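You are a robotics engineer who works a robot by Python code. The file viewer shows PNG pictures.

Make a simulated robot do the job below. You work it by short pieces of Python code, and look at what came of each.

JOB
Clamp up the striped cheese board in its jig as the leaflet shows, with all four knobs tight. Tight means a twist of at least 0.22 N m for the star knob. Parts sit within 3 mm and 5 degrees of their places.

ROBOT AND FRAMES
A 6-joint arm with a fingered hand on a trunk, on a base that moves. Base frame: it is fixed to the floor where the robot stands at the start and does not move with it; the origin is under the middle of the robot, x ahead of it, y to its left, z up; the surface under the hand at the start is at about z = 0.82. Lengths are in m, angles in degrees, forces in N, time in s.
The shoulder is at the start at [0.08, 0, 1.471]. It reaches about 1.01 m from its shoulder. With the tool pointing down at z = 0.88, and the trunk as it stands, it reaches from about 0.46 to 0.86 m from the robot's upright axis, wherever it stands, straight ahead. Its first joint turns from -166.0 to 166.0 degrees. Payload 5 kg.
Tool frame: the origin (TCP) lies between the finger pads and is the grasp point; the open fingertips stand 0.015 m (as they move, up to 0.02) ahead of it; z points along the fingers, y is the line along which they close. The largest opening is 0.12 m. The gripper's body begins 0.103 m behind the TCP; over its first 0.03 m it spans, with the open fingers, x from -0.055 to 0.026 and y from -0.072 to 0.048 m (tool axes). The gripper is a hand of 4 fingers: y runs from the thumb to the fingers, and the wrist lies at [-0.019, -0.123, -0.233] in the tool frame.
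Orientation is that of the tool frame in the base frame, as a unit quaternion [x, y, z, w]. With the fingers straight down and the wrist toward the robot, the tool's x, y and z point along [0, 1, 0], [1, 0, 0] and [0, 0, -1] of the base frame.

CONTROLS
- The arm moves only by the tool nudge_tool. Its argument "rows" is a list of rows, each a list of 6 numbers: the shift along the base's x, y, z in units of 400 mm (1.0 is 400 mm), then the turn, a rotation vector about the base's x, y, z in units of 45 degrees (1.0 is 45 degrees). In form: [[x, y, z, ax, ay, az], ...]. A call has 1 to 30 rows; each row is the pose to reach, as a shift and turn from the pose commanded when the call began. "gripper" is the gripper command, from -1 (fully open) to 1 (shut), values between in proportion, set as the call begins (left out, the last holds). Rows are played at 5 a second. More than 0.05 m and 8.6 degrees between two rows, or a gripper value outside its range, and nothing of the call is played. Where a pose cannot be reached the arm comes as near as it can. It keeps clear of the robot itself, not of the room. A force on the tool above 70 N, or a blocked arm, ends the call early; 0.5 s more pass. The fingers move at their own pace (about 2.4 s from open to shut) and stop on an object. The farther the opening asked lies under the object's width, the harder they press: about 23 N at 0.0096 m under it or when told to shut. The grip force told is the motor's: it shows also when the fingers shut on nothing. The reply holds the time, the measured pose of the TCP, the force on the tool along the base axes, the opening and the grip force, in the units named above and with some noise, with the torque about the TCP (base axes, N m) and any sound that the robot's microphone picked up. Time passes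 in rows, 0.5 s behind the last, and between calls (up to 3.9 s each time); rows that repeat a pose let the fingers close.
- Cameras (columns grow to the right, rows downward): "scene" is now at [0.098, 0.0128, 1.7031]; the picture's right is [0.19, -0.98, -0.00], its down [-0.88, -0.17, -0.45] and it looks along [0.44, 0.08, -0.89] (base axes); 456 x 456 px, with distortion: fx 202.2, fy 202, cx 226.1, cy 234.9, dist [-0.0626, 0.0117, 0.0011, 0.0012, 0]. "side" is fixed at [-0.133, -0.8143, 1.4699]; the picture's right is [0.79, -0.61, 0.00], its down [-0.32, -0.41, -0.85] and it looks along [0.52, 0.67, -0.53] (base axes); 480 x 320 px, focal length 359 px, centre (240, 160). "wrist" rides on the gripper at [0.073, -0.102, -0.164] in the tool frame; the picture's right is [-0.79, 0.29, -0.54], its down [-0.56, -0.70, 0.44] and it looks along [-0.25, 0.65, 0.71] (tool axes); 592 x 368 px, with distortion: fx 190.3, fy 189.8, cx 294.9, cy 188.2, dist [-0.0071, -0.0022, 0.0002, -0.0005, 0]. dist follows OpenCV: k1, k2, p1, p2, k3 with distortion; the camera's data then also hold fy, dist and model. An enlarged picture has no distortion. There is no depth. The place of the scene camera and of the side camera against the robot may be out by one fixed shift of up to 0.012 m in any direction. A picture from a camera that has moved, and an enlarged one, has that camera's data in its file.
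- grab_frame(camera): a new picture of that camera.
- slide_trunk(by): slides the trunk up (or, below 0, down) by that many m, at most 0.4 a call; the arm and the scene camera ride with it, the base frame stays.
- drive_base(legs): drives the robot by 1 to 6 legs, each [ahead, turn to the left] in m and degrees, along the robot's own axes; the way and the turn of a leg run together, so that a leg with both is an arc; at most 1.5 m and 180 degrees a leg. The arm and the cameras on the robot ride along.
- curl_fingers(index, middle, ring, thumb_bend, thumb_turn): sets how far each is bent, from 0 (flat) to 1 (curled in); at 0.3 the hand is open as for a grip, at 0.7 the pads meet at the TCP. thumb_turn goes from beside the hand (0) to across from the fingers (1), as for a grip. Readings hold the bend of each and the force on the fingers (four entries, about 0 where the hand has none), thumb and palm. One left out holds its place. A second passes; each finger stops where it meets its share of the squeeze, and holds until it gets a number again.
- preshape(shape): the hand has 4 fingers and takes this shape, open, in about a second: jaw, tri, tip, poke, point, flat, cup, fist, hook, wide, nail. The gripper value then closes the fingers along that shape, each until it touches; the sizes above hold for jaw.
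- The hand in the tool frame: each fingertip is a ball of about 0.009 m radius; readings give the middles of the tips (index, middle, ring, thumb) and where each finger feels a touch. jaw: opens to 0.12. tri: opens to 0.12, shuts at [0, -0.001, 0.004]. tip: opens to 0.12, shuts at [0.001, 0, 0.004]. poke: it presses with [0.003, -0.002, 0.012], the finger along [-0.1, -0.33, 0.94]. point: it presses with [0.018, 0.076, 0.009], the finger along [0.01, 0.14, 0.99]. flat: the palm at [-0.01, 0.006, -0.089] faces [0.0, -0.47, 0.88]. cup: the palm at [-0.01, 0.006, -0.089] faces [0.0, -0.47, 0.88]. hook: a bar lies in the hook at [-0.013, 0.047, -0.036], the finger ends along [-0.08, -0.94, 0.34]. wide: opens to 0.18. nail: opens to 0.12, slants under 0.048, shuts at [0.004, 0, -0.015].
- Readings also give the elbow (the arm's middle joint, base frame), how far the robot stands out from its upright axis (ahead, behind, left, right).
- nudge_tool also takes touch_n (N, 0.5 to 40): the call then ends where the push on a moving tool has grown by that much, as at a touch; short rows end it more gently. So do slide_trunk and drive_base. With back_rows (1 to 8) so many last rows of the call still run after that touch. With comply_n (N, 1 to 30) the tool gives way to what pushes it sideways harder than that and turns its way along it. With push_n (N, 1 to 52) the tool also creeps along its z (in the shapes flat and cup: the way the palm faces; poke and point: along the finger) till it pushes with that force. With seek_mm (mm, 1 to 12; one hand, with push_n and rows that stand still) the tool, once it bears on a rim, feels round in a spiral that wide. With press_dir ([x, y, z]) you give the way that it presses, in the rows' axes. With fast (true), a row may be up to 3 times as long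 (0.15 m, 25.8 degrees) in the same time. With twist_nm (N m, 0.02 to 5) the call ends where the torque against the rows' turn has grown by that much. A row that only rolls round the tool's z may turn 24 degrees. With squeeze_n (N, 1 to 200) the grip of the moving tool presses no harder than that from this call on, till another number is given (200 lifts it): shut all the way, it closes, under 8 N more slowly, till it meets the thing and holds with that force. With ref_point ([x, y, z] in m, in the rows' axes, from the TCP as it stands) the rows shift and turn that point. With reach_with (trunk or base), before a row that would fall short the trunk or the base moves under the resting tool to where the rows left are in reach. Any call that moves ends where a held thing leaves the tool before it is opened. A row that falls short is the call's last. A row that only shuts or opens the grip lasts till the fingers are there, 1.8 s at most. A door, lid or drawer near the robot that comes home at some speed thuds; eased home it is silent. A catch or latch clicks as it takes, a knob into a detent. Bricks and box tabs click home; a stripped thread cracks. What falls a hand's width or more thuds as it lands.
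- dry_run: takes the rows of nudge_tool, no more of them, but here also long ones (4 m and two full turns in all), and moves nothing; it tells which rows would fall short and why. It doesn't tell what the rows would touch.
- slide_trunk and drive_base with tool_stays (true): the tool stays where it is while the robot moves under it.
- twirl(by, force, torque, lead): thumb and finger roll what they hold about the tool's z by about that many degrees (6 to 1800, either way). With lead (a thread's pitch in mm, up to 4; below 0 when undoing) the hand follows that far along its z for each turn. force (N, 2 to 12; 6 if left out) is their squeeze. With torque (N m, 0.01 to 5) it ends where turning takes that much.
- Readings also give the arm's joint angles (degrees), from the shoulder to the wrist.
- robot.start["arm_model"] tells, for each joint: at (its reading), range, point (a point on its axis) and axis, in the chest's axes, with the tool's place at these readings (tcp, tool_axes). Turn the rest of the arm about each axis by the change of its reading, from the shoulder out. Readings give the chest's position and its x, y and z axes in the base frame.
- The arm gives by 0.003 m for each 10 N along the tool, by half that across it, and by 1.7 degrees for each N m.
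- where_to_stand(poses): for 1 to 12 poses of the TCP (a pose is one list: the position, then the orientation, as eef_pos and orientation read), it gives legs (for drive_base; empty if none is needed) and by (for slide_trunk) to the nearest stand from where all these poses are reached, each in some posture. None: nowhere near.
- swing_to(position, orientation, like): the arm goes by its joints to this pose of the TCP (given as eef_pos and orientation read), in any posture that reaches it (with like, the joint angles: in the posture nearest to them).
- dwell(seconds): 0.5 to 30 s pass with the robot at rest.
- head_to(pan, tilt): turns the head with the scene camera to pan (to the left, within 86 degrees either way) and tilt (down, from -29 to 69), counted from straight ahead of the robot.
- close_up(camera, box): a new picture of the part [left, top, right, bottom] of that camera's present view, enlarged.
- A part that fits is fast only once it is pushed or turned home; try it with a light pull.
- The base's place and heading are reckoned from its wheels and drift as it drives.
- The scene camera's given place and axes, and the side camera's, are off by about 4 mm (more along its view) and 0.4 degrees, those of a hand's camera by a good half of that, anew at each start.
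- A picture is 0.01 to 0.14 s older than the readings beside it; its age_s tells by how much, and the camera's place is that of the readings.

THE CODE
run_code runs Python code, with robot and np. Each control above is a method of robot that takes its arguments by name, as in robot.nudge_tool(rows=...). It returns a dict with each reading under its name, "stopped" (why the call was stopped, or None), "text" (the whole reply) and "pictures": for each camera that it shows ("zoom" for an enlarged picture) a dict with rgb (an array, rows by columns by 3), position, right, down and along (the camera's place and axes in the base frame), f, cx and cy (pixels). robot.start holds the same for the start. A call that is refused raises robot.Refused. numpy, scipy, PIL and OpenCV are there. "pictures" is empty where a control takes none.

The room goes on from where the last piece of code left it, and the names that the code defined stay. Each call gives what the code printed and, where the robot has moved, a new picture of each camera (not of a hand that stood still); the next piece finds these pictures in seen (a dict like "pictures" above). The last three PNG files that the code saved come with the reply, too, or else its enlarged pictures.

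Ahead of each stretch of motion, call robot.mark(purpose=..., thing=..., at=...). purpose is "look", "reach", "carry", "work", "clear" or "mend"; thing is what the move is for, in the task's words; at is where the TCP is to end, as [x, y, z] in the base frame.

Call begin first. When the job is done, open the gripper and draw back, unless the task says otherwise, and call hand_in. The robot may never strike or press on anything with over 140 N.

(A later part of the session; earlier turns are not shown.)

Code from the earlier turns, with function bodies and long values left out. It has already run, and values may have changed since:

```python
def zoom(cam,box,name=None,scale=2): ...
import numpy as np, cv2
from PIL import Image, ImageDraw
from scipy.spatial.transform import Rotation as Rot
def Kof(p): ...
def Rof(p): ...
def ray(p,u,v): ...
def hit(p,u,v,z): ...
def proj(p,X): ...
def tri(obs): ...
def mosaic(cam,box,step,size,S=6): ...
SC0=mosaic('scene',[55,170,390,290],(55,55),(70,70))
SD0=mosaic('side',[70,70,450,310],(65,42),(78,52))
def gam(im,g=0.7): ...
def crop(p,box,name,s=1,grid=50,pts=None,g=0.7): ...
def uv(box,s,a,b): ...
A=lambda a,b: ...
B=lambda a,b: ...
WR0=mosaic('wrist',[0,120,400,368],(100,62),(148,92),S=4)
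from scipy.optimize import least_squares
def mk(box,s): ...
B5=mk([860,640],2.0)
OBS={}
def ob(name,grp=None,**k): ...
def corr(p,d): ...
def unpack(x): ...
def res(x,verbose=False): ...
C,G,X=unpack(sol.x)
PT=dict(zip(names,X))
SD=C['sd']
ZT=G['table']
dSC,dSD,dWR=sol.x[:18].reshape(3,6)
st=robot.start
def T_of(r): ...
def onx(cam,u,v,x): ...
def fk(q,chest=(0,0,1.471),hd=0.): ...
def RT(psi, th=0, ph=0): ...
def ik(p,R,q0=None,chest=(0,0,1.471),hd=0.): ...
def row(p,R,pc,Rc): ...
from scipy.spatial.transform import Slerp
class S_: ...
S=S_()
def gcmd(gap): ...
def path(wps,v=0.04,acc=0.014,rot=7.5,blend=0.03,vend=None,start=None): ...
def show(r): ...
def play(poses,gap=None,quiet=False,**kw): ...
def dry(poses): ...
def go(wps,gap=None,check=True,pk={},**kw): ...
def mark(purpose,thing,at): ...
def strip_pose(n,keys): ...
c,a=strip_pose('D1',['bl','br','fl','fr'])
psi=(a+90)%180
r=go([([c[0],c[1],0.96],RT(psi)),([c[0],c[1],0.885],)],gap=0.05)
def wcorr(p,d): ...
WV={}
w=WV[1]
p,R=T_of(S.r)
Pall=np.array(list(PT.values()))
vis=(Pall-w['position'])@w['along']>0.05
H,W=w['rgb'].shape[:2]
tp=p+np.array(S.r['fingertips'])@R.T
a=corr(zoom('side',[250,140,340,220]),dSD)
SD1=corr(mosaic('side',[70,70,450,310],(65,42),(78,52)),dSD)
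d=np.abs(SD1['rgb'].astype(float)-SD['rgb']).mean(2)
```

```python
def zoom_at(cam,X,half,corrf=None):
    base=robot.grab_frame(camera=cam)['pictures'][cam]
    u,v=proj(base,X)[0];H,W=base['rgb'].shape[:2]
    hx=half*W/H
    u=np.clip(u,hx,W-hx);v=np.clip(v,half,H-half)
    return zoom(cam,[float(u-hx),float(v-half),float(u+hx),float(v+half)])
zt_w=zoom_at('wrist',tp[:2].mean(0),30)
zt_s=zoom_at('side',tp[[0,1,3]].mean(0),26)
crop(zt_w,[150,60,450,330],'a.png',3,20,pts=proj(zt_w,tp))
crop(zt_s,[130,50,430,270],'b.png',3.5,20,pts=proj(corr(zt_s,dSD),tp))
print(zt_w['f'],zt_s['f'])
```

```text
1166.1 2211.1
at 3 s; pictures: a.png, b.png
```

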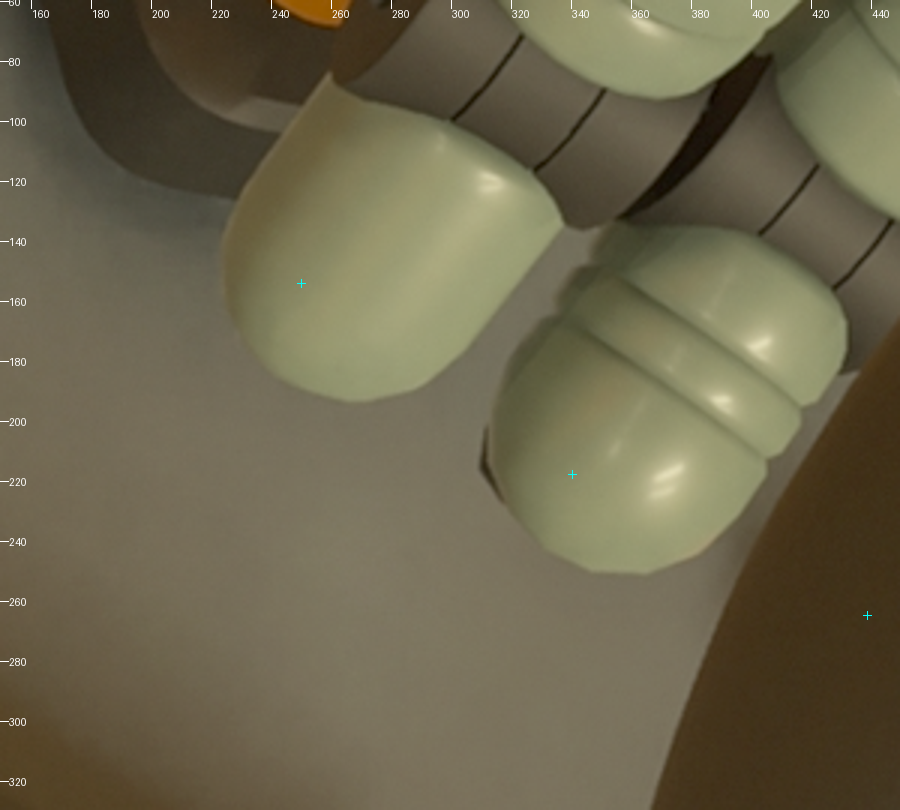

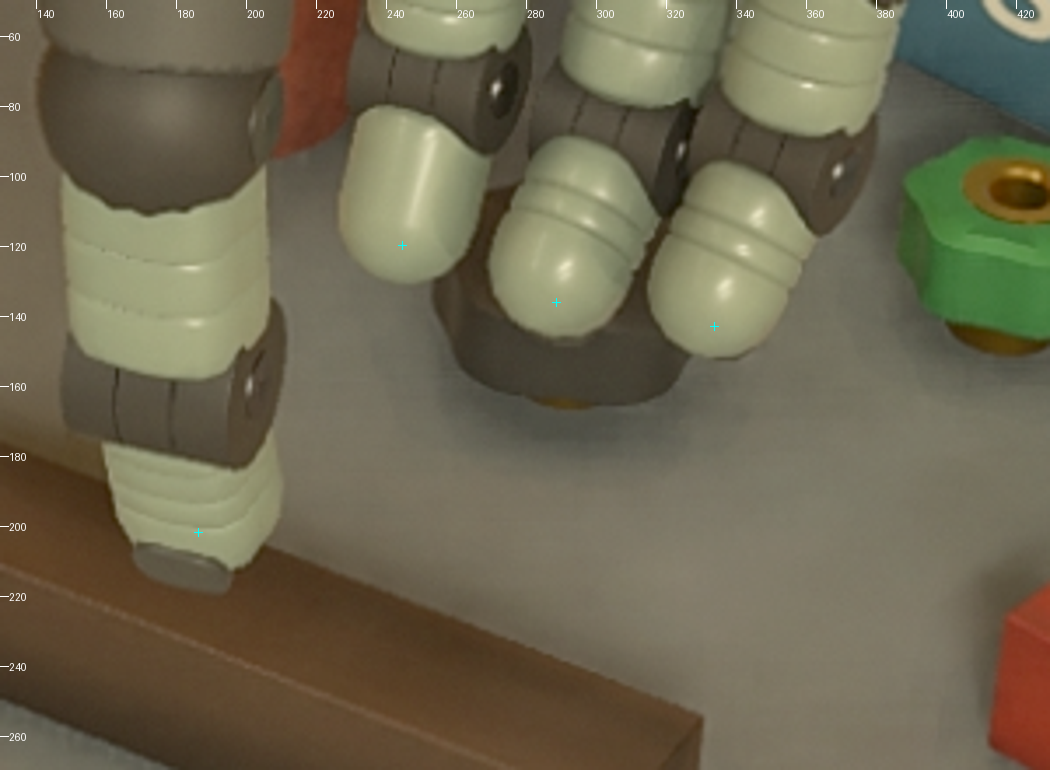

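```python
VIEWS={'sc':('sc',SC0),'sd':('sd',SD0),'wr':('wr',WR0),'w1':('wr',WV[1]),'zw1':('wr',zt_w),'zs1':('sd',zt_s)}
POSEID={'wr':0,'w1':1,'zw1':1}
W1=mk([0,0],1.1)
def add(n,grp=None,**k):
    if n in OBS: OBS[n][1].update(k)
    else: OBS[n]=(grp,k)
for n,a in dict(K2=(355,64),g4=(138,129),drum3=(476,83),C1_hr=(740,70),C1_fr=(754,98),C1_br=(784,92),C1_frb=(747,128),C2_hn=(738,398),C2_nl=(668,386),C2_nr=(732,440),C2_nrb=(724,469),ring3=(397,332),ring4=(674,546),slv4=(963,449),K3=(1027,647),drum4=(1385,875),K4=(1398,922),R1_frb=(1392,1093),D2_bl=(1187,1171),D2_fl=(1164,1254),SS_fl=(1008,298),SS_bl=(1122,253)).items(): add(n,w1=W1(*a))
Bb=mk([1000,600],1.5)
add('D1n_bl','strip',sd=Bb(63,101),w1=W1(582,574));add('D1n_fl','strip',sd=Bb(24,135),w1=W1(522,622))
add('D1n_br','strip',sd=Bb(607,314));add('D1n_fr','strip',sd=Bb(571,353))
add('D1n_flb','table',sd=Bb(24,187),w1=W1(524,654))
add('sw1',None,sd=B5(159,118),w1=W1(352,622));add('sw2',None,sd=B5(348,236),w1=W1(558,793));add('sw3',None,sd=B5(776,506),w1=W1(918,1092))
Zw=mk([150,60],3);Zs=mk([130,50],3.5)
# known points: (view, pose id, point in nominal base frame, uv)
def tool_from_cam(w):
    R=Rof(w).T@MROT;return np.array(w['position'])-R@MPOS,R
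MROT=np.array([[-0.788,0.2893,-0.5437],[-0.561,-0.7008,0.4405],[-0.2536,0.6521,0.7145]]);MROT=Rot.from_matrix(MROT).as_matrix();MPOS=np.array([0.073,-0.102,-0.164])
pc,Rc=tool_from_cam(WV[1]);print('tool from camera',pc,'eef',S.r['eef_pos'],'cmd',S.p)
tpc=pc+np.array(S.r['fingertips'])@Rc.T
KNOWN=[('zw1',1,tpc[0],Zw(359,265),2),('zw1',1,tpc[1],Zw(624,438),2),('zs1',1,tpc[0],Zs(407,216),1),('zs1',1,tpc[1],Zs(559,269),1),('zs1',1,tpc[2],Zs(717,288),1)]
CAL={'sc':dSC.copy(),'sd':dSD.copy(),'wr':np.zeros(6)};DP={}
from scipy.sparse import lil_matrix
def BA(verbose=True):
    global PT,G,CAL,DP
    names=list(OBS);gn=list(G);ids=sorted(set(POSEID.values()))
    def cams(cal,dp):
        out={}
        for v,(t,p) in VIEWS.items():
            if t=='wr':
                q=wcorr(p,cal[t]);d=dp[POSEID[v]];q=corr(q,d)
            else:q=corr(p,cal[t])
            out[v]=q
        return out
    cc=cams(CAL,{i:DP.get(i,np.zeros(6)) for i in ids})
    X0=[]
    for n in names:
        g,o=OBS[n]
        if n in PT:X0.append(PT[n])
        elif len(o)>1:X0.append(tri([(cc[c],*o[c]) for c in o])[0])
        else:c=list(o)[0];X0.append(hit(cc[c],*o[c],G[g]))
    n0=18+6*len(ids);n1=n0+len(gn)
    def un(x): return dict(zip(['sc','sd','wr'],x[:18].reshape(3,6))),dict(zip(ids,x[18:n0].reshape(-1,6))),dict(zip(gn,x[n0:n1])),x[n1:].reshape(-1,3)
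    idx={v:[i for i,n in enumerate(names) if v in OBS[n][1]] for v in VIEWS}
    UV={v:np.array([OBS[names[i]][1][v] for i in idx[v]]) for v in VIEWS}
    gi=[i for i,n in enumerate(names) if OBS[n][0]]
    def res(x,vb=False):
        cal,dp,g,X=un(x);cc=cams(cal,dp);r=[]
        for v in VIEWS:
            if idx[v]:
                e=proj(cc[v],X[idx[v]])-UV[v];r.append(e.ravel()/0.9)
                if vb:
                    for i,ee in zip(idx[v],e):
                        if np.abs(ee).max()>2.2:print(names[i],v,ee)
        r.append((X[gi,2]-np.array([g[OBS[names[i]][0]] for i in gi]))/0.0002)
        for v,i,P,u,s in KNOWN:
            e=proj(cc[v],P+dp[i][:3])[0]-u;r.append(e/s)
            if vb:print('tip',v,e)
        r+=[x[0:3]/.007,x[3:6]/.005,x[6:9]/.007,x[9:12]/.005,x[12:15]/.003,x[15:18]/.004]
        for i in ids:r+=[dp[i][:3]/.0007,dp[i][3:]/.001]
        return np.concatenate(r)
    x0=np.r_[CAL['sc'],CAL['sd'],CAL['wr'],np.ravel([DP.get(i,np.zeros(6)) for i in ids]),[G[k] for k in gn],np.ravel(X0)]
    s=least_squares(res,x0,loss='soft_l1',f_scale=1.5,x_scale=0.001,max_nfev=25)
    res(s.x,verbose);CAL,DP,G,X=un(s.x);PT=dict(zip(names,X))
    print(CAL);print({k:v[:3]*1000 for k,v in DP.items()});print({k:round(float(v),4) for k,v in G.items()})
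BA()
print(strip_pose('D1n',['bl','br','fl','fr']),[PT['D1n_'+k] for k in['bl','br','fl','fr']])
for n in('sFL','sFR','sNL','sNR','railLfi','railRfi'):print(n,PT[n])
```

```text
tool from camera [ 0.4578 -0.2643  0.8841] eef [0.4567, -0.2651, 0.883] cmd [ 0.4564 -0.2661  0.885 ]
D1n_bl sd [-5.4786 -0.6552]
D1n_fl sd [-5.3955 -1.3853]
D1n_flb sd [-5.4156 -1.9027]
D2_bl w1 [-2.3258  0.2393]
SS_bl w1 [-3.1488  0.1265]
SS_fl w1 [ 3.3482 -5.5289]
tip zw1 [-2.1785 -4.6684]
tip zw1 [1.1879 2.3719]
tip zs1 [-0.3893 -0.8624]
tip zs1 [0.4409 0.1624]
tip zs1 [0.535  1.3305]
{'sc': array([-0.0016,  0.0016, -0.0046,  0.0039,  0.006 , -0.0023]), 'sd': array([ 0.0007,  0.0016, -0.0079,  0.0027,  0.0039, -0.0044]), 'wr': array([-0.0023,  0.0009,  0.0035,  0.0017, -0.0023,  0.0006])}
{0: array([ 0.4654,  0.5639, -0.022 ]), 1: array([-0.4543, -0.6112,  0.1284])}
{'fence': 0.8602, 'rail': 0.846, 'floor': 0.8389, 'table': 0.8209, 'stud': 0.9011, 'wash': 0.8358, 'strip': 0.842, 'gk': 0.8429, 'knob': 0.843, 'slv': 0.8794, 'ring': 0.83, 'caul': 0.8384, 'ss': 0.9094}
(array([ 0.4367, -0.2202,  0.842 ]), np.float64(-72.46718663963676)) [array([ 0.4172, -0.1208,  0.842 ]), array([ 0.478 , -0.3132,  0.842 ]), array([ 0.3955, -0.1275,  0.842 ]), array([ 0.4561, -0.3193,  0.842 ])]
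sFL [0.5395 0.3857 0.9011]
sFR [0.5529 0.2505 0.9011]
sNL [0.2973 0.3618 0.9011]
sNR [0.3114 0.2269 0.9011]
railLfi [0.5078 0.416  0.846 ]
railRfi [0.5274 0.215  0.846 ]
at 3 s; pictures: none, as the robot has not moved
```

```python
def cz(cam,X,half):
    z=zoom_at(cam,X,half)
    return fix(cam,z)
def fix(cam,z):
    return wcorr(z,CAL['wr']) if cam=='wrist' else corr(z,CAL['sd' if cam=='side' else 'sc'])
q=np.array([PT['D1n_'+k] for k in['bl','br','fl','fr','flb']]+[PT['ring4'],PT['sw2']])
z=cz('wrist',PT['D1n_bl'],45);crop(z,[0,0,592,368],'a.png',2,50,pts=proj(z,q))
z=cz('side',q[:4].mean(0),32);crop(z,[0,0,480,320],'b.png',2.5,50,pts=proj(z,q))
```

```text
at 3 s; pictures: a.png, b.png
```

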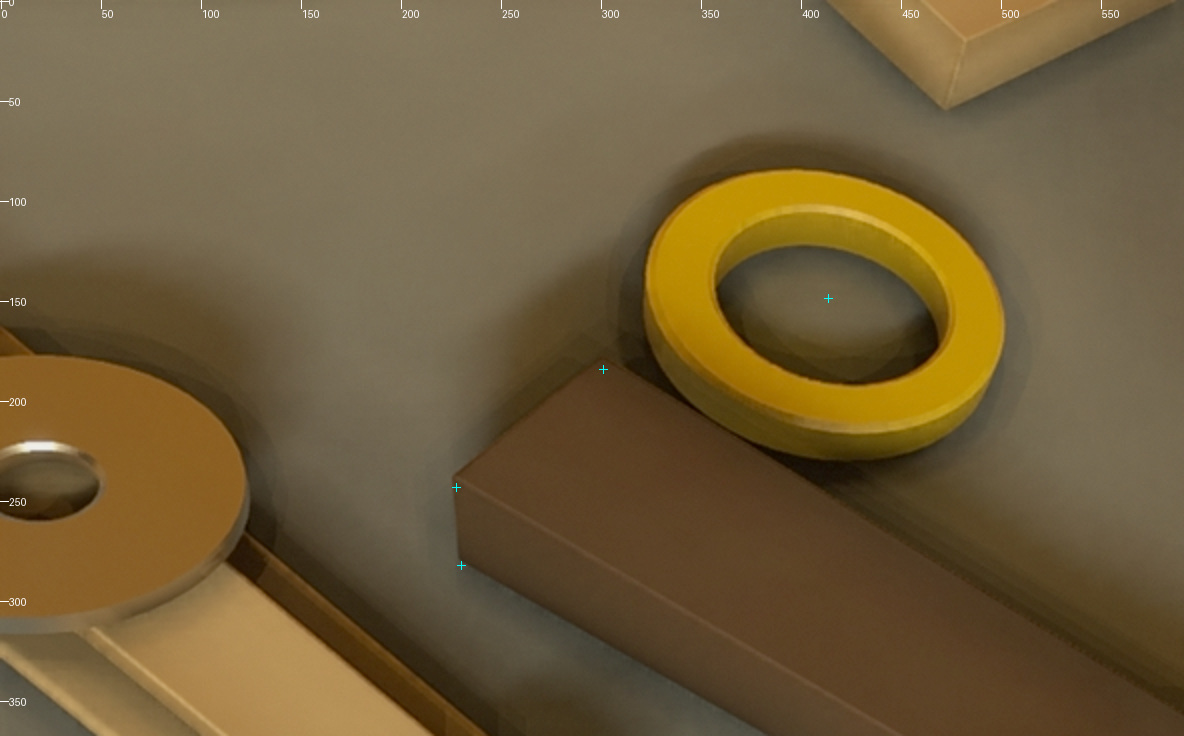

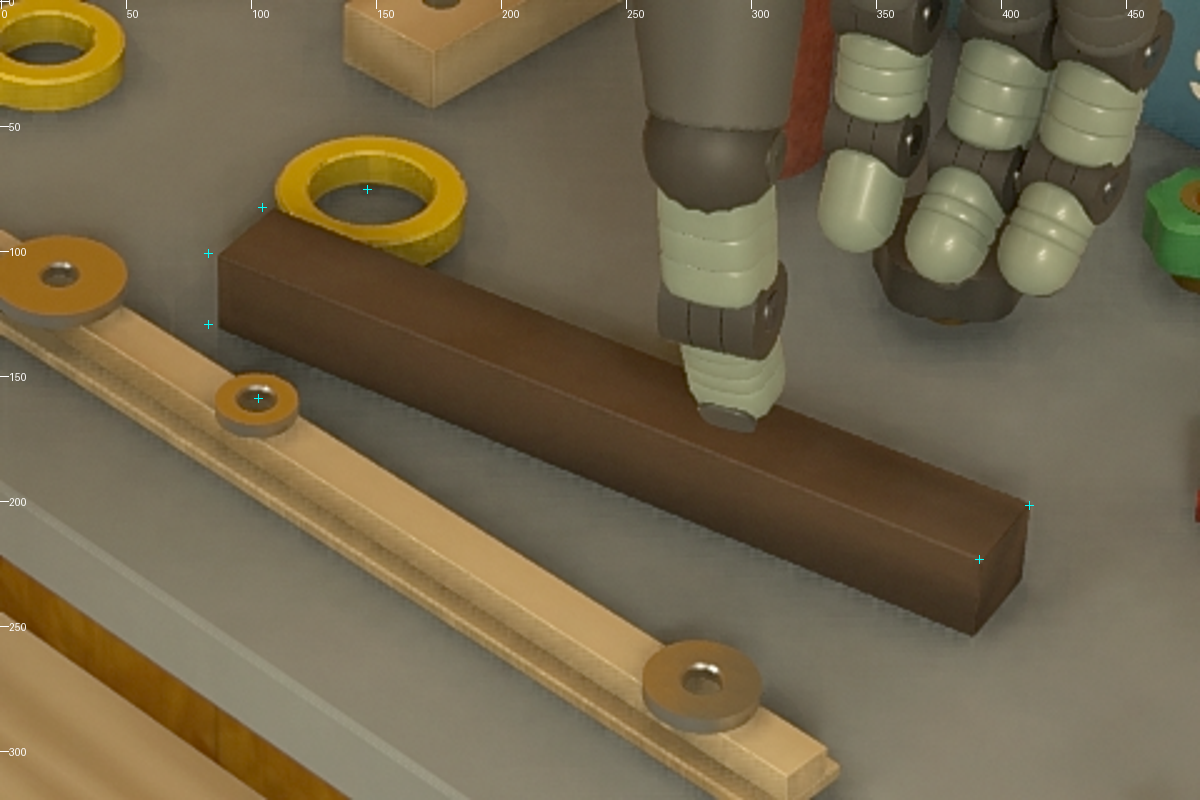

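```python
zs=z;zw=cz('wrist',PT['D1n_bl'],45);zw2=corr(zw,DP[1])
U=mk([0,0],2);V=mk([0,0],2.5)
for a,b,zz in[((604,358),(272,209),.842),((454,476),(218,256),.842),((459,560),(218,327),.821)]:
    print(tri([(zw2,*U(*a)),(zs,*V(*b))]),hit(zw2,*U(*a),zz),hit(zs,*V(*b),zz))
print(DP[1],proj(zw2,q)*2)
wm=corr(wcorr(WV[1],CAL['wr']),DP[1])
crop(wm,[400,420,720,640],'a.png',3.5,20,pts=proj(wm,q))
print(zw['position'],wcorr(WV[1],CAL['wr'])['position'])
```

```text
(array([ 0.4193, -0.1201,  0.8405]), array([0.0011, 0.0011])) [ 0.4179 -0.1201  0.842 ] [ 0.4188 -0.1225  0.842 ]
(array([ 0.397 , -0.1272,  0.8407]), array([0.0013, 0.0013])) [ 0.3958 -0.1268  0.842 ] [ 0.3968 -0.1297  0.842 ]
(array([ 0.3964, -0.1278,  0.8205]), array([0.0013, 0.0013])) [ 0.3954 -0.1271  0.821 ] [ 0.3968 -0.1294  0.821 ]
[-0.0005 -0.0006  0.0001 -0.0005 -0.     -0.0008] [[ 601.0599  362.8595]
 [1822.4112 1110.1626]
 [ 454.623   480.2331]
 [1782.986  1247.9201]
 [ 459.7069  558.5091]
 [ 825.713   292.6018]
 [ 539.7135  895.2353]]
[ 0.3395 -0.2245  1.0441] [ 0.3395 -0.2245  1.0441]
at 3 s; pictures: a.png
```

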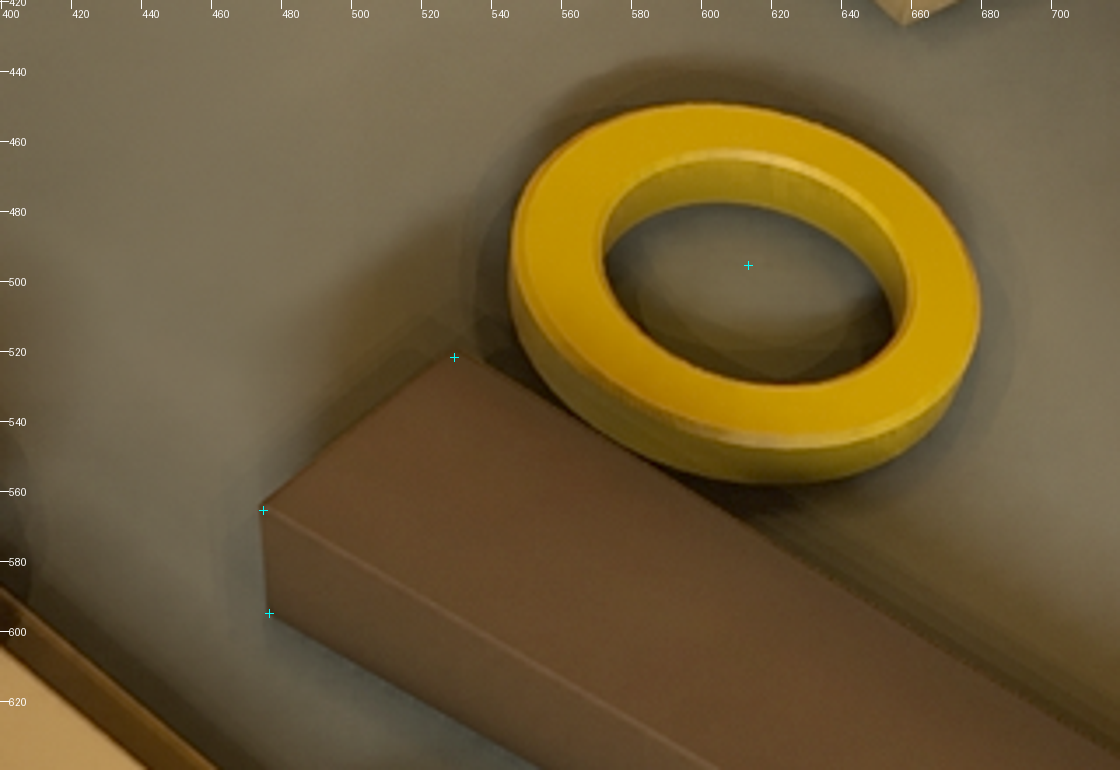

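```python
for k in seen: print(k,seen[k].get('age_s'))
n=robot.grab_frame(camera='side')['pictures']['side'];nw=robot.grab_frame(camera='wrist')['pictures']['wrist'];print(n['age_s'],nw['age_s'])
ims=[st['pictures']['side']['rgb'],seen['side']['rgb'],n['rgb']]
im=np.concatenate([gam(i[170:230,235:335]) for i in ims],0)
Image.fromarray(im).resize((600,1080),Image.BICUBIC).save('a.png')
im=np.concatenate([gam(i[130:280,120:340]) for i in (seen['wrist']['rgb'],nw['rgb'])],0)
Image.fromarray(im).resize((660,900),Image.BICUBIC).save('b.png')
```

```text
scene 0.027
wrist 0.032
side 0.094
0.061 0.032
at 3 s; pictures: a.png, b.png
```

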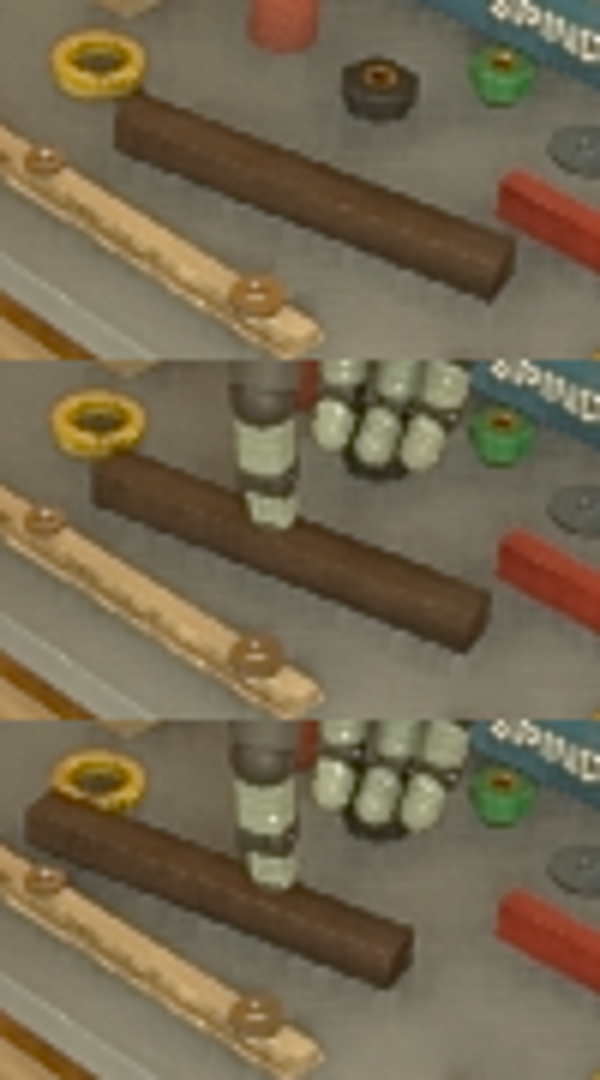

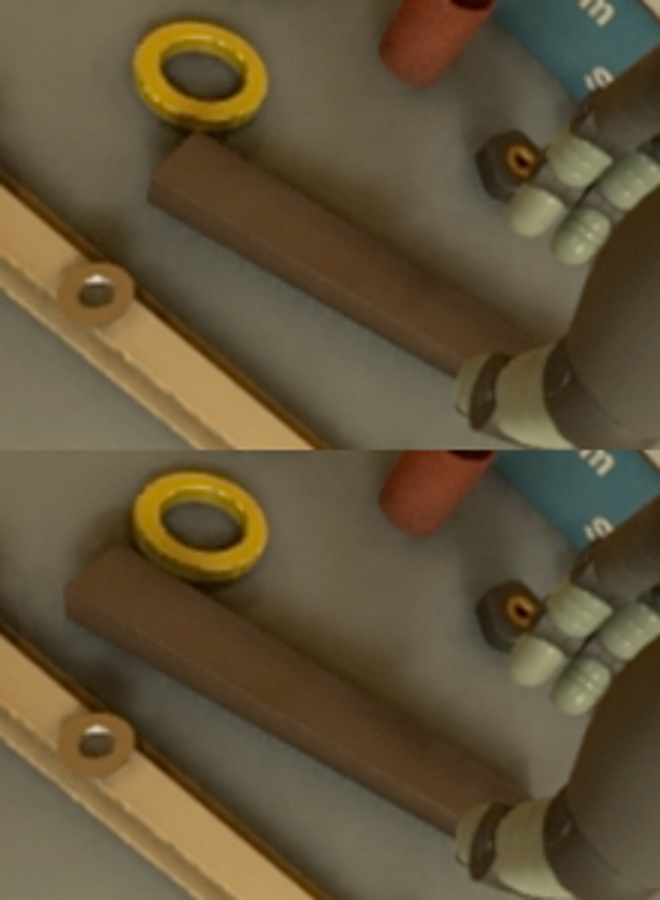

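```python
r=robot.dwell(seconds=0.5);show(r);S.r=r
zw=cz('wrist',PT['D1n_bl'],45);crop(zw,[0,0,592,368],'a.png',2,50,pts=proj(zw,q))
zs=cz('side',q[:4].mean(0),32);crop(zs,[0,0,480,320],'b.png',2.5,50,pts=proj(zs,q))
print(zw['position'])
```

```text
time=3.7 eef_pos=[0.4564, -0.2653, 0.8844] contact_force=[-0.3, -0.1, 0.3] wrist_torque=[0.0, 0.05, -0.01] finger_gap=0.0491 grasp_force=0.0 finger forces=[0.0, 0.0, 0.0, 0.1, 0.0, 0.0] 
   extra {'mean force': [0.15, 0.22, -0.17]}
[ 0.3395 -0.2243  1.0442]
at 4 s; pictures: scene, wrist, side, a.png, b.png
```

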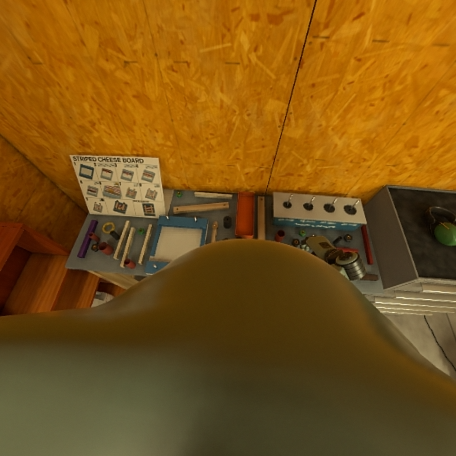

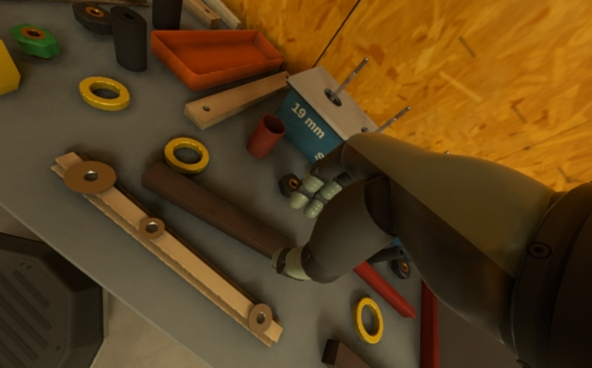

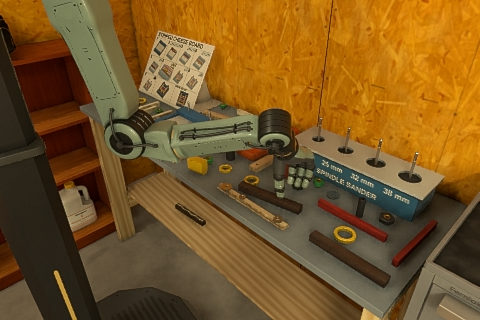

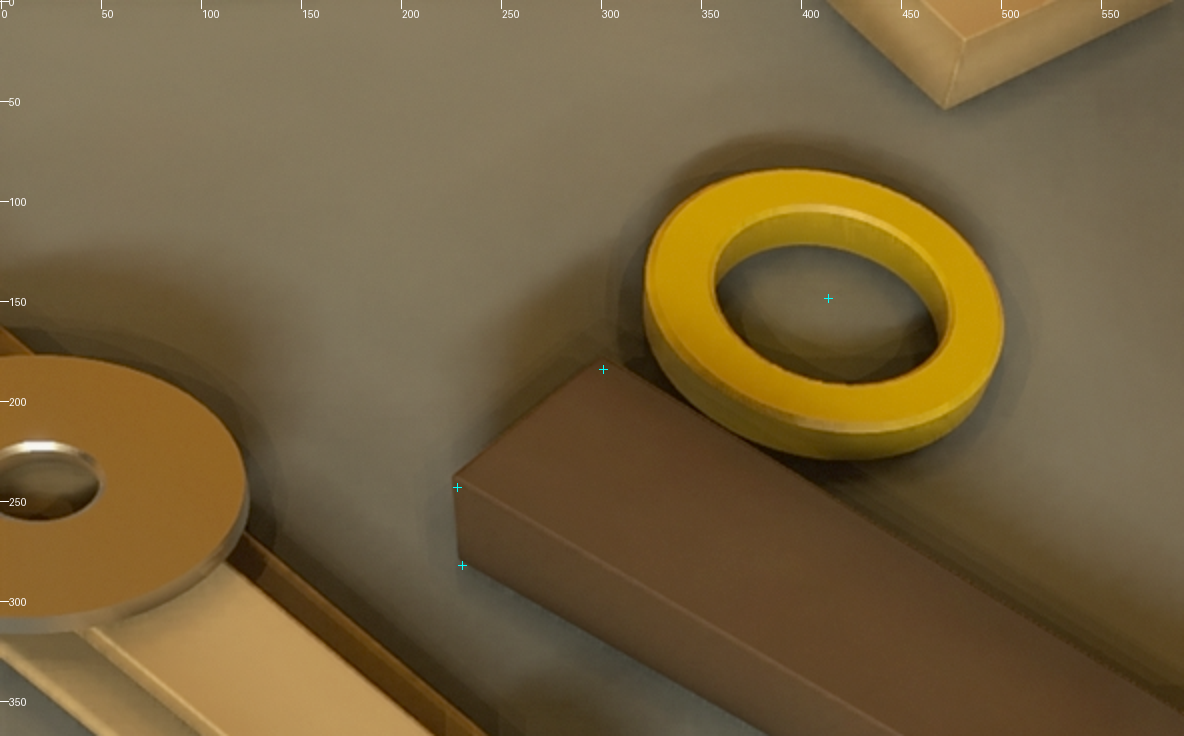

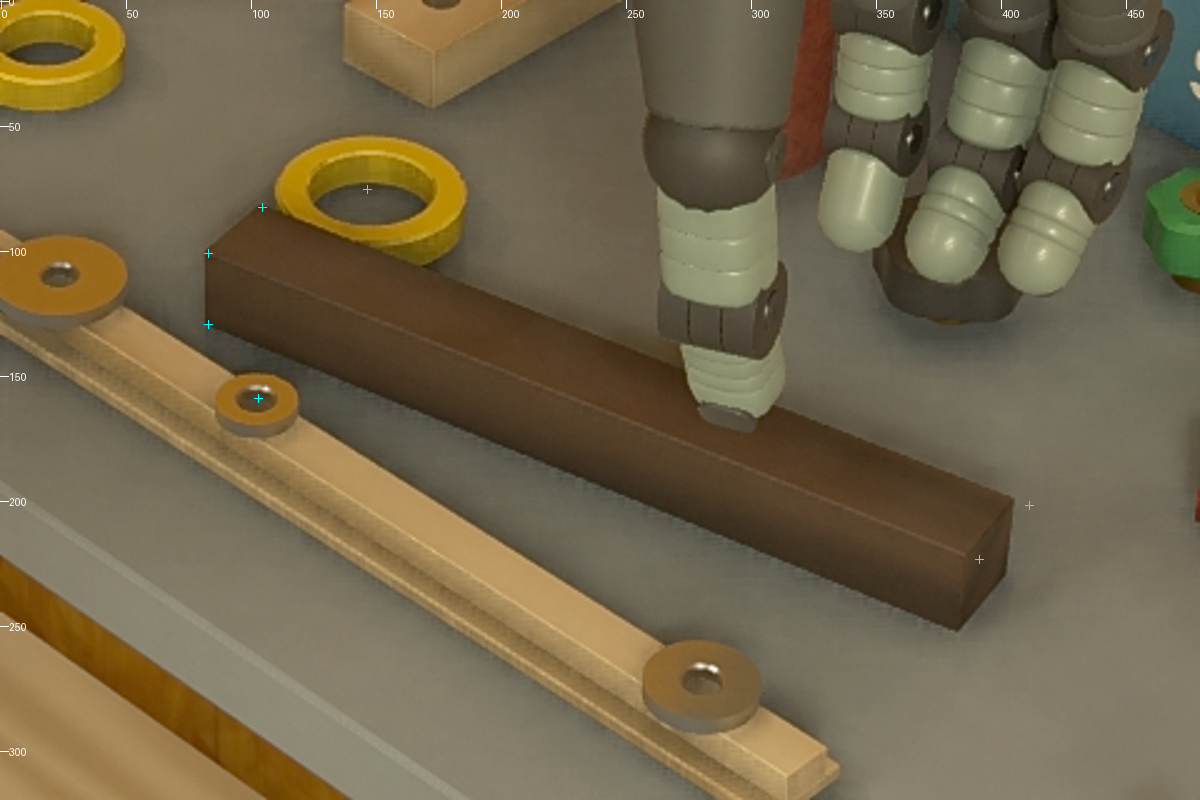

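```python
for k in ['bl','fl','flb']: OBS['D1n_'+k][1].pop('sd')
VIEWS['zs2']=('sd',zoom_at('side',q[:4].mean(0),32))
for k,a in dict(bl=(258,205),fl=(205,253),flb=(205,323),br=(1015,498),fr=(963,553)).items():
    OBS['D1n_'+k][1].pop('sd',None);OBS['D1n_'+k][1]['zs2']=V(*a)
OBS['SS_fl'][1].pop('w1');OBS['SS_bl'][1].pop('w1')
BA();ZT=G['table']
c,a=strip_pose('D1n',['bl','br','fl','fr']);psi=(a+90)%180;print(c,psi)
MS=[]
def tool_now():
    w=robot.grab_frame(camera='wrist')['pictures']['wrist']
    pc,Rc=tool_from_cam(w);pe,Re=T_of(S.r)
    MS.append((pc,Rc,pe,Re,S.p.copy(),S.R.copy()))
    print('cam-cmd',((pc-S.p)*1000).round(1),'eef-cmd',((pe-S.p)*1000).round(1),'rot',np.degrees(Rot.from_matrix(Rc@S.R.T).as_rotvec()).round(2))
    return pc,Rc
tool_now()
mark('reach','first dark strip',[c[0],c[1],ZT+.0175])
r=go([([c[0],c[1],ZT+.05],RT(psi)),([c[0],c[1],ZT+.0175],)],gap=0.044,pk=dict(v=0.02,acc=0.008,blend=0.008))
tool_now()
r=play([(S.p,S.R)]*2,gap=0.0,squeeze_n=12)
print(r['fingertips'],r['bend']);tool_now()
z=cz('side',S.p+[0,0,.04],45);crop(z,[0,0,480,320],'a.png',2.5,50)
```

```text
SS_fr sc [ 2.2703 -0.2518]
ring4 sd [-2.4244  0.73  ]
tip zw1 [-1.8327 -4.6148]
tip zw1 [1.2271 2.25  ]
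tip zs1 [-0.4192 -0.8434]
tip zs1 [0.3859 0.2022]
tip zs1 [0.4616 1.3917]
{'sc': array([-0.0026,  0.0014, -0.0049,  0.0036,  0.0053, -0.0017]), 'sd': array([ 0.0006,  0.0012, -0.0082,  0.0027,  0.0032, -0.0037]), 'wr': array([-0.0025,  0.0006,  0.0029,  0.001 , -0.002 ,  0.    ])}
{0: array([ 0.5021,  0.458 , -0.0474]), 1: array([-0.4767, -0.4913,  0.1578])}
{'fence': 0.8605, 'rail': 0.8463, 'floor': 0.8392, 'table': 0.8214, 'stud': 0.9014, 'wash': 0.8362, 'strip': 0.8424, 'gk': 0.8433, 'knob': 0.8434, 'slv': 0.8796, 'ring': 0.8303, 'caul': 0.8386, 'ss': 0.9102}
[ 0.4358 -0.2183  0.8424] 17.615417486478663
cam-cmd [ 1.5  1.9 -0.7] eef-cmd [ 0.   0.8 -0.6] rot [ 0.01 -0.    0.02]
time=5.4 eef_pos=[0.436, -0.2186, 0.8395] contact_force=[0.3, -0.2, 0.7] wrist_torque=[-0.04, 0.01, 0.0] finger_gap=0.0446 grasp_force=0.1 finger forces=[0.0, 0.0, 0.1, 0.1, 0.0, 0.1] 
   extra {"joints allow a turn about the tool's z of": [160.0, -70.0]}
cam-cmd [-0.5  0.6 -0.8] eef-cmd [ 0.2 -0.3  0.6] rot [-0.09 -0.04  0.06]
time=7.1 eef_pos=[0.4362, -0.2187, 0.8395] contact_force=[-0.5, -0.2, -0.5] wrist_torque=[-0.01, 0.01, 0.02] finger_gap=0.0182 grasp_force=12.1 finger forces=[6.8, 2.5, 2.0, 0.1, 11.3, 0.0] 
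   extra {'mean force': [0.08, -0.06, 0.17], 'touch': [[0.0077, 0.0102, 0.0053], [-0.014, 0.0094, 0.0041], [-0.0364, 0.0078, 0.0013], [-0.0001, -0.014, 0.004]], "joints allow a turn about the tool's z of": [160.0, -70.0]}
[[0.0082, 0.0161, 0.0047], [-0.0136, 0.0172, 0.0037], [-0.0357, 0.0154, 0.0013], [0.0009, -0.0207, 0.0021]] [0.64, 0.65, 0.66, 0.63, 1.0]
cam-cmd [-0.2  0.5 -0.9] eef-cmd [ 0.4 -0.4  0.6] rot [-0.1  -0.04  0.1 ]
at 7 s; pictures: scene, wrist, side, a.png
```

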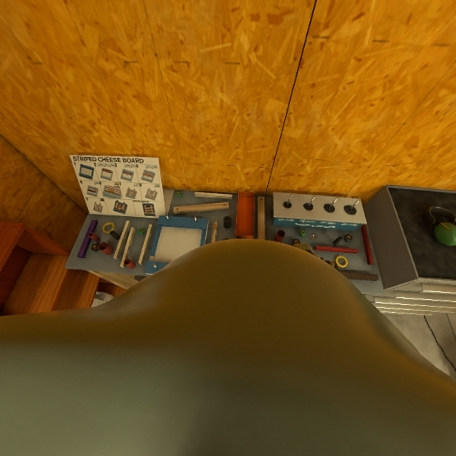

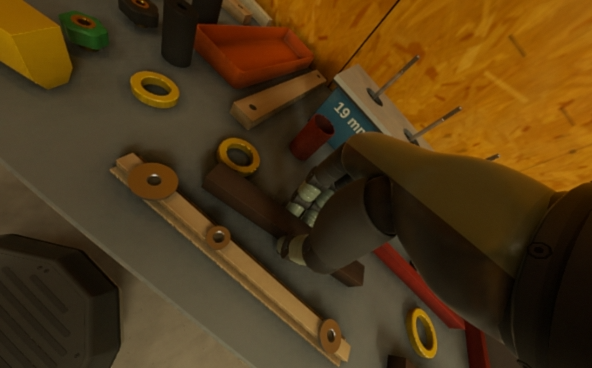

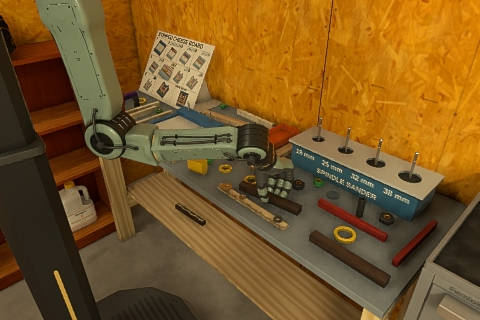

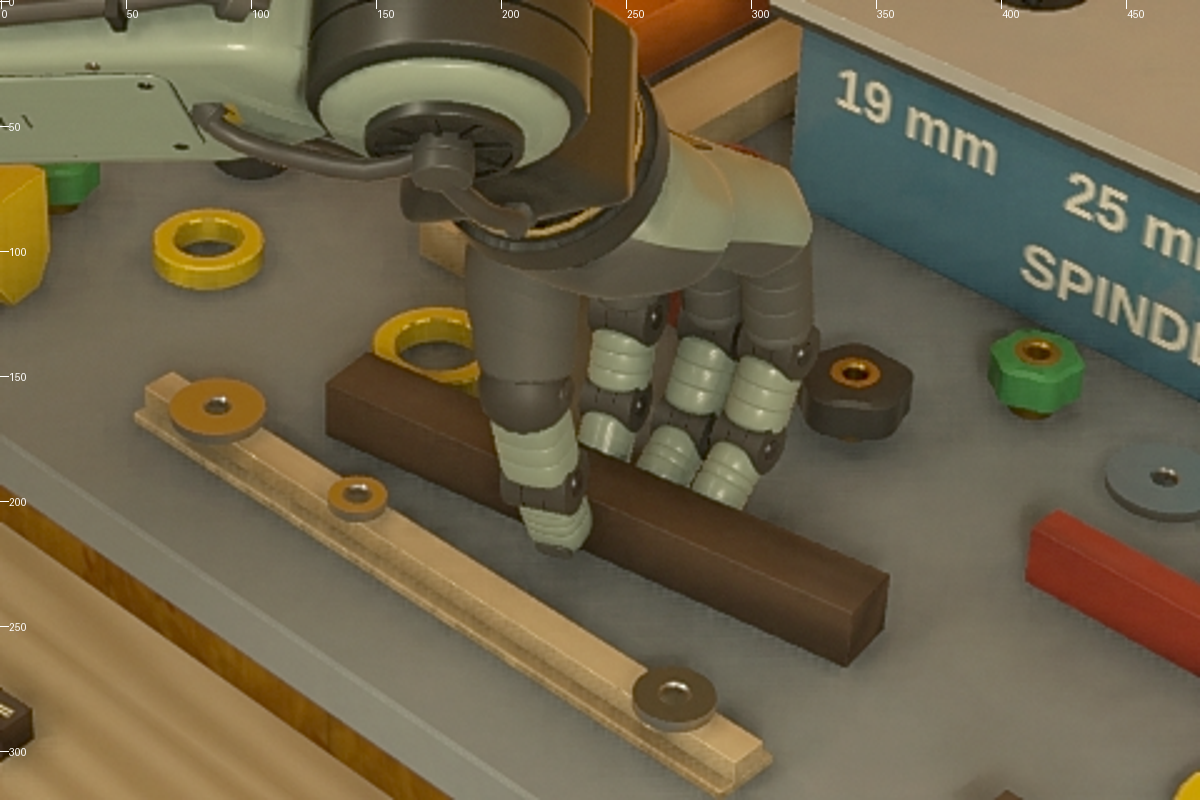

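```python
p0_,R0_=S.p,S.R
def onx(cam,u,v,x):
    r=R0_.T@ray(cam,u,v);o=R0_.T@(cam['position']-p0_);return o+r*(x-o[0])/r[0]
z1=cz('side',S.p+[0,0,.03],26)
z2=cz('scene',S.p+[0,0,.06],38)
z3=cz('wrist',S.p+[0,0,.02],50)
tp=S.p+np.array(S.r['fingertips'])@S.R.T
crop(z1,[100,20,400,300],'a.png',3.3,20,pts=proj(z1,tp))
crop(z3,[100,0,500,368],'b.png',2.5,20,pts=proj(z3,tp))
```

```text
at 7 s; pictures: a.png, b.png
```

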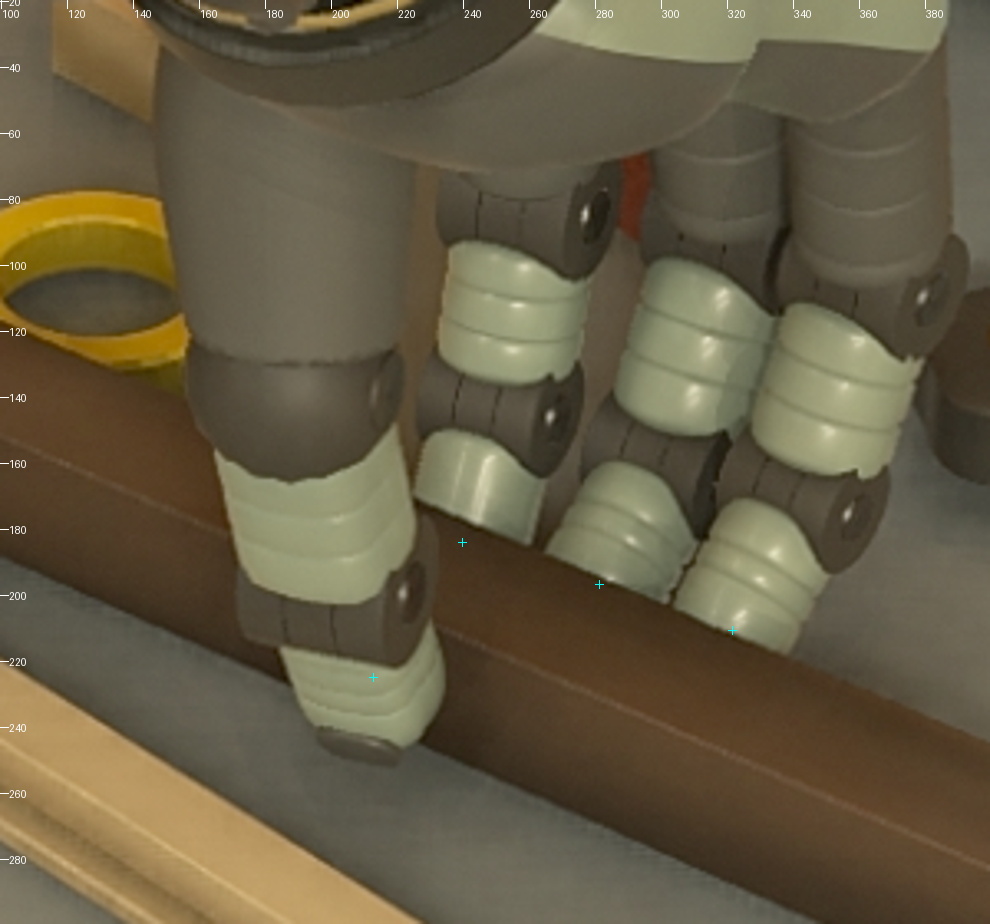

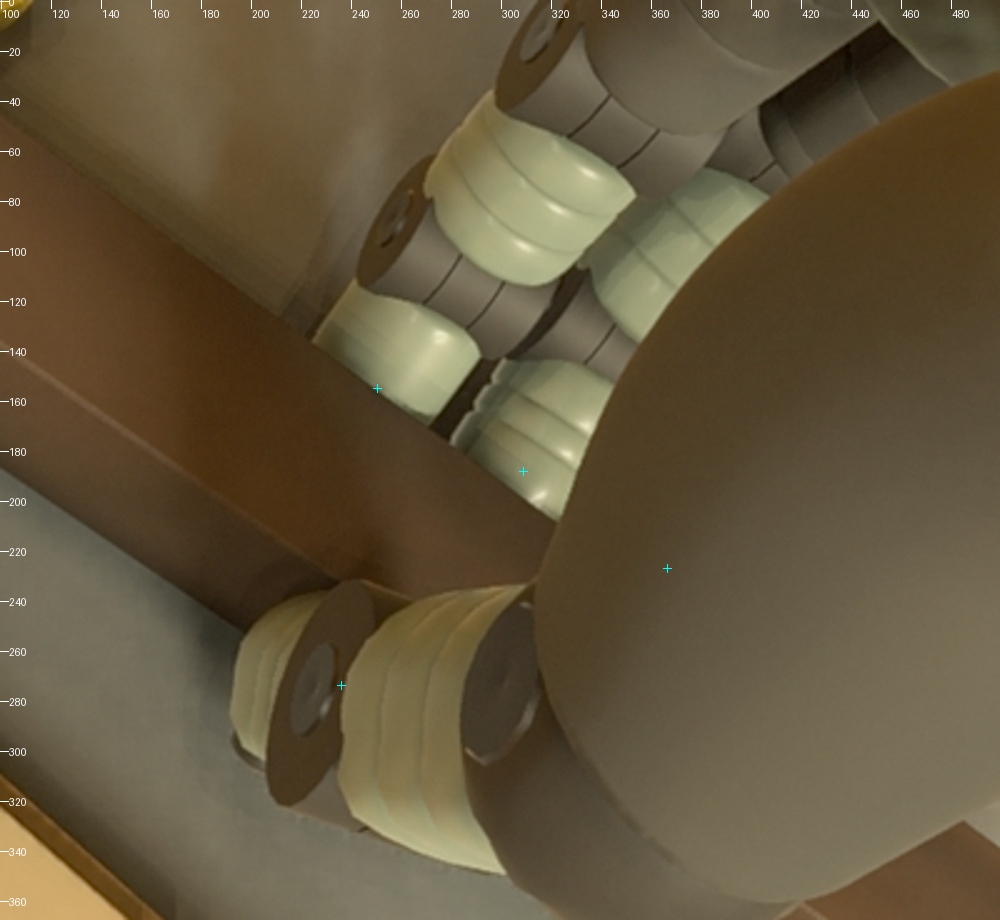

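```python
Ua=mk([100,20],3.3);Ub=mk([100,0],2.5)
def joint(a,b,h):
    f=lambda x:np.r_[proj(z1,S.p+S.R@(x-[h,0,0]))[0]-Ua(*a),proj(z3,S.p+S.R@(x+[h,0,0]))[0]-Ub(*b)]
    s=least_squares(f,np.zeros(3));return s.x,s.fun.round(1)
print('idx dip',joint((552,416),(394,219),.010),'pip',joint((594,215),(541,35),.011))
print('th ip',joint((406,596),(314,690),.012),'mcp',joint((385,393),(500,682),.014))
print('ring dip',onx(z1,*Ua(852,513),-.046),'pip',onx(z1,*Ua(930,299),-.047))
# jig frame: origin at the middle of the far fence's inner face, u toward the robot is negative
d=(PT['sFL']+PT['sFR']-PT['sNL']-PT['sNR'])[:2];d2=(PT['ffFL']-PT['ffFR'])[:2]
print(np.degrees(np.arctan2(d[1],d[0])),np.degrees(np.arctan2(-d2[0],d2[1])))
JA=5.75;JO=np.r_[(PT['railLfi']+PT['railRfi'])[:2]/2,G['floor']]
def JR(): return Rot.from_euler('z',JA,degrees=True).as_matrix()
def J(u,v,z=0): return JO+JR()@np.array([u,v,z])
def toJ(X): return (np.array(X)-JO)@JR()
for n in 'ffFL ffFR ffBL ffBR nfBL nfBR nfFL nfFR railLfi railRfi railLi railRi sFL sFR sNL sNR floorL'.split():print(n,(toJ(PT[n])*1000).round(1))
```

```text
idx dip (array([ 0.0107,  0.025 , -0.0133]), array([-2.3,  3.2,  1.8, -1.6])) pip (array([ 0.0121,  0.0349, -0.0407]), array([-2.6,  5.5,  2.3, -2.6]))
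th ip (array([ 0.0025, -0.0346, -0.0234]), array([-3.9,  3.3,  2.2, -1.3])) mcp (array([ 0.0042, -0.0455, -0.0615]), array([-6.8,  7.2,  3.2, -2.2]))
ring dip [-0.046   0.0288 -0.0151] pip [-0.047   0.0462 -0.0417]
5.690463497264268 5.7680881519552205
ffFL [  1.6 119.2  21.3]
ffFR [   1.7 -119.8   21.3]
ffBL [ 48.7 119.9  21.3]
ffBR [  48.9 -120.3   21.2]
nfBL [-187.6  119.2   21.3]
nfBR [-187.2 -120.1   21.3]
nfFL [-235.1  118.9   21.2]
nfFR [-235.  -121.1   21.3]
railLfi [  0.2 100.9   7.1]
railRfi [  -0.2 -100.9    7.1]
railLi [-156.6  100.     7.1]
railRi [-156.3 -102.4    7.1]
sFL [28.7 67.7 62.1]
sFR [ 28.6 -68.1  62.1]
sNL [-214.6   67.9   62.1]
sNR [-214.1  -67.8   62.1]
floorL [  0.3 101.8   0. ]
at 7 s; pictures: none, as the robot has not moved
```

```python
ZC=0.945
tgt=J(-0.038,0,0.0175+0.016)
mark('carry','first dark strip',J(-0.038,0,0.0175))
r=go([([S.p[0],S.p[1],ZC],),([0.50,0.03,ZC+.005],RT(12)),([tgt[0],tgt[1],ZC],RT(JA)),(tgt,)],pk=dict(blend=0.035,vend=0.009))
print(r.get('touch'),r['fingertips']);tool_now()
WV[2]=mosaic('wrist',[0,0,480,368],(120,74),(148,92),S=3)
w=fix('wrist',WV[2]);Pall=np.array(list(PT.values()));vis=(Pall-w['position'])@w['along']>0.05
crop(w,[100,100,1400,1100],'a.png',1.15,50,pts=proj(w,Pall[vis]),g=0.6)
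```

```text
time=11.8 eef_pos=[0.4794, 0.3103, 0.8718] contact_force=[0.0, 0.2, -0.6] wrist_torque=[0.0, 0.02, -0.01] finger_gap=0.0183 grasp_force=12.1 finger forces=[6.8, 3.0, 1.6, 0.0, 11.5, 0.0] 
   extra {'touch': [[0.008, 0.0108, 0.0052], [-0.0145, 0.0091, 0.0037], [-0.0361, 0.0076, -0.0004], [-0.0006, -0.0136, 0.0034]], "joints allow a turn about the tool's z of": [80.0, -170.0]}
[[0.008, 0.0108, 0.0052], [-0.0145, 0.0091, 0.0037], [-0.0361, 0.0076, -0.0004], [-0.0006, -0.0136, 0.0034]] [[0.0071, 0.0169, 0.0054], [-0.0146, 0.0158, 0.0038], [-0.0363, 0.0146, -0.0002], [0.0001, -0.0212, 0.0032]]
cam-cmd [ 0.4 -1.8 -0. ] eef-cmd [ 0.3 -1.1 -0.9] rot [ 0.24 -0.03 -0.17]
at 12 s; pictures: scene, wrist, side, a.png
```

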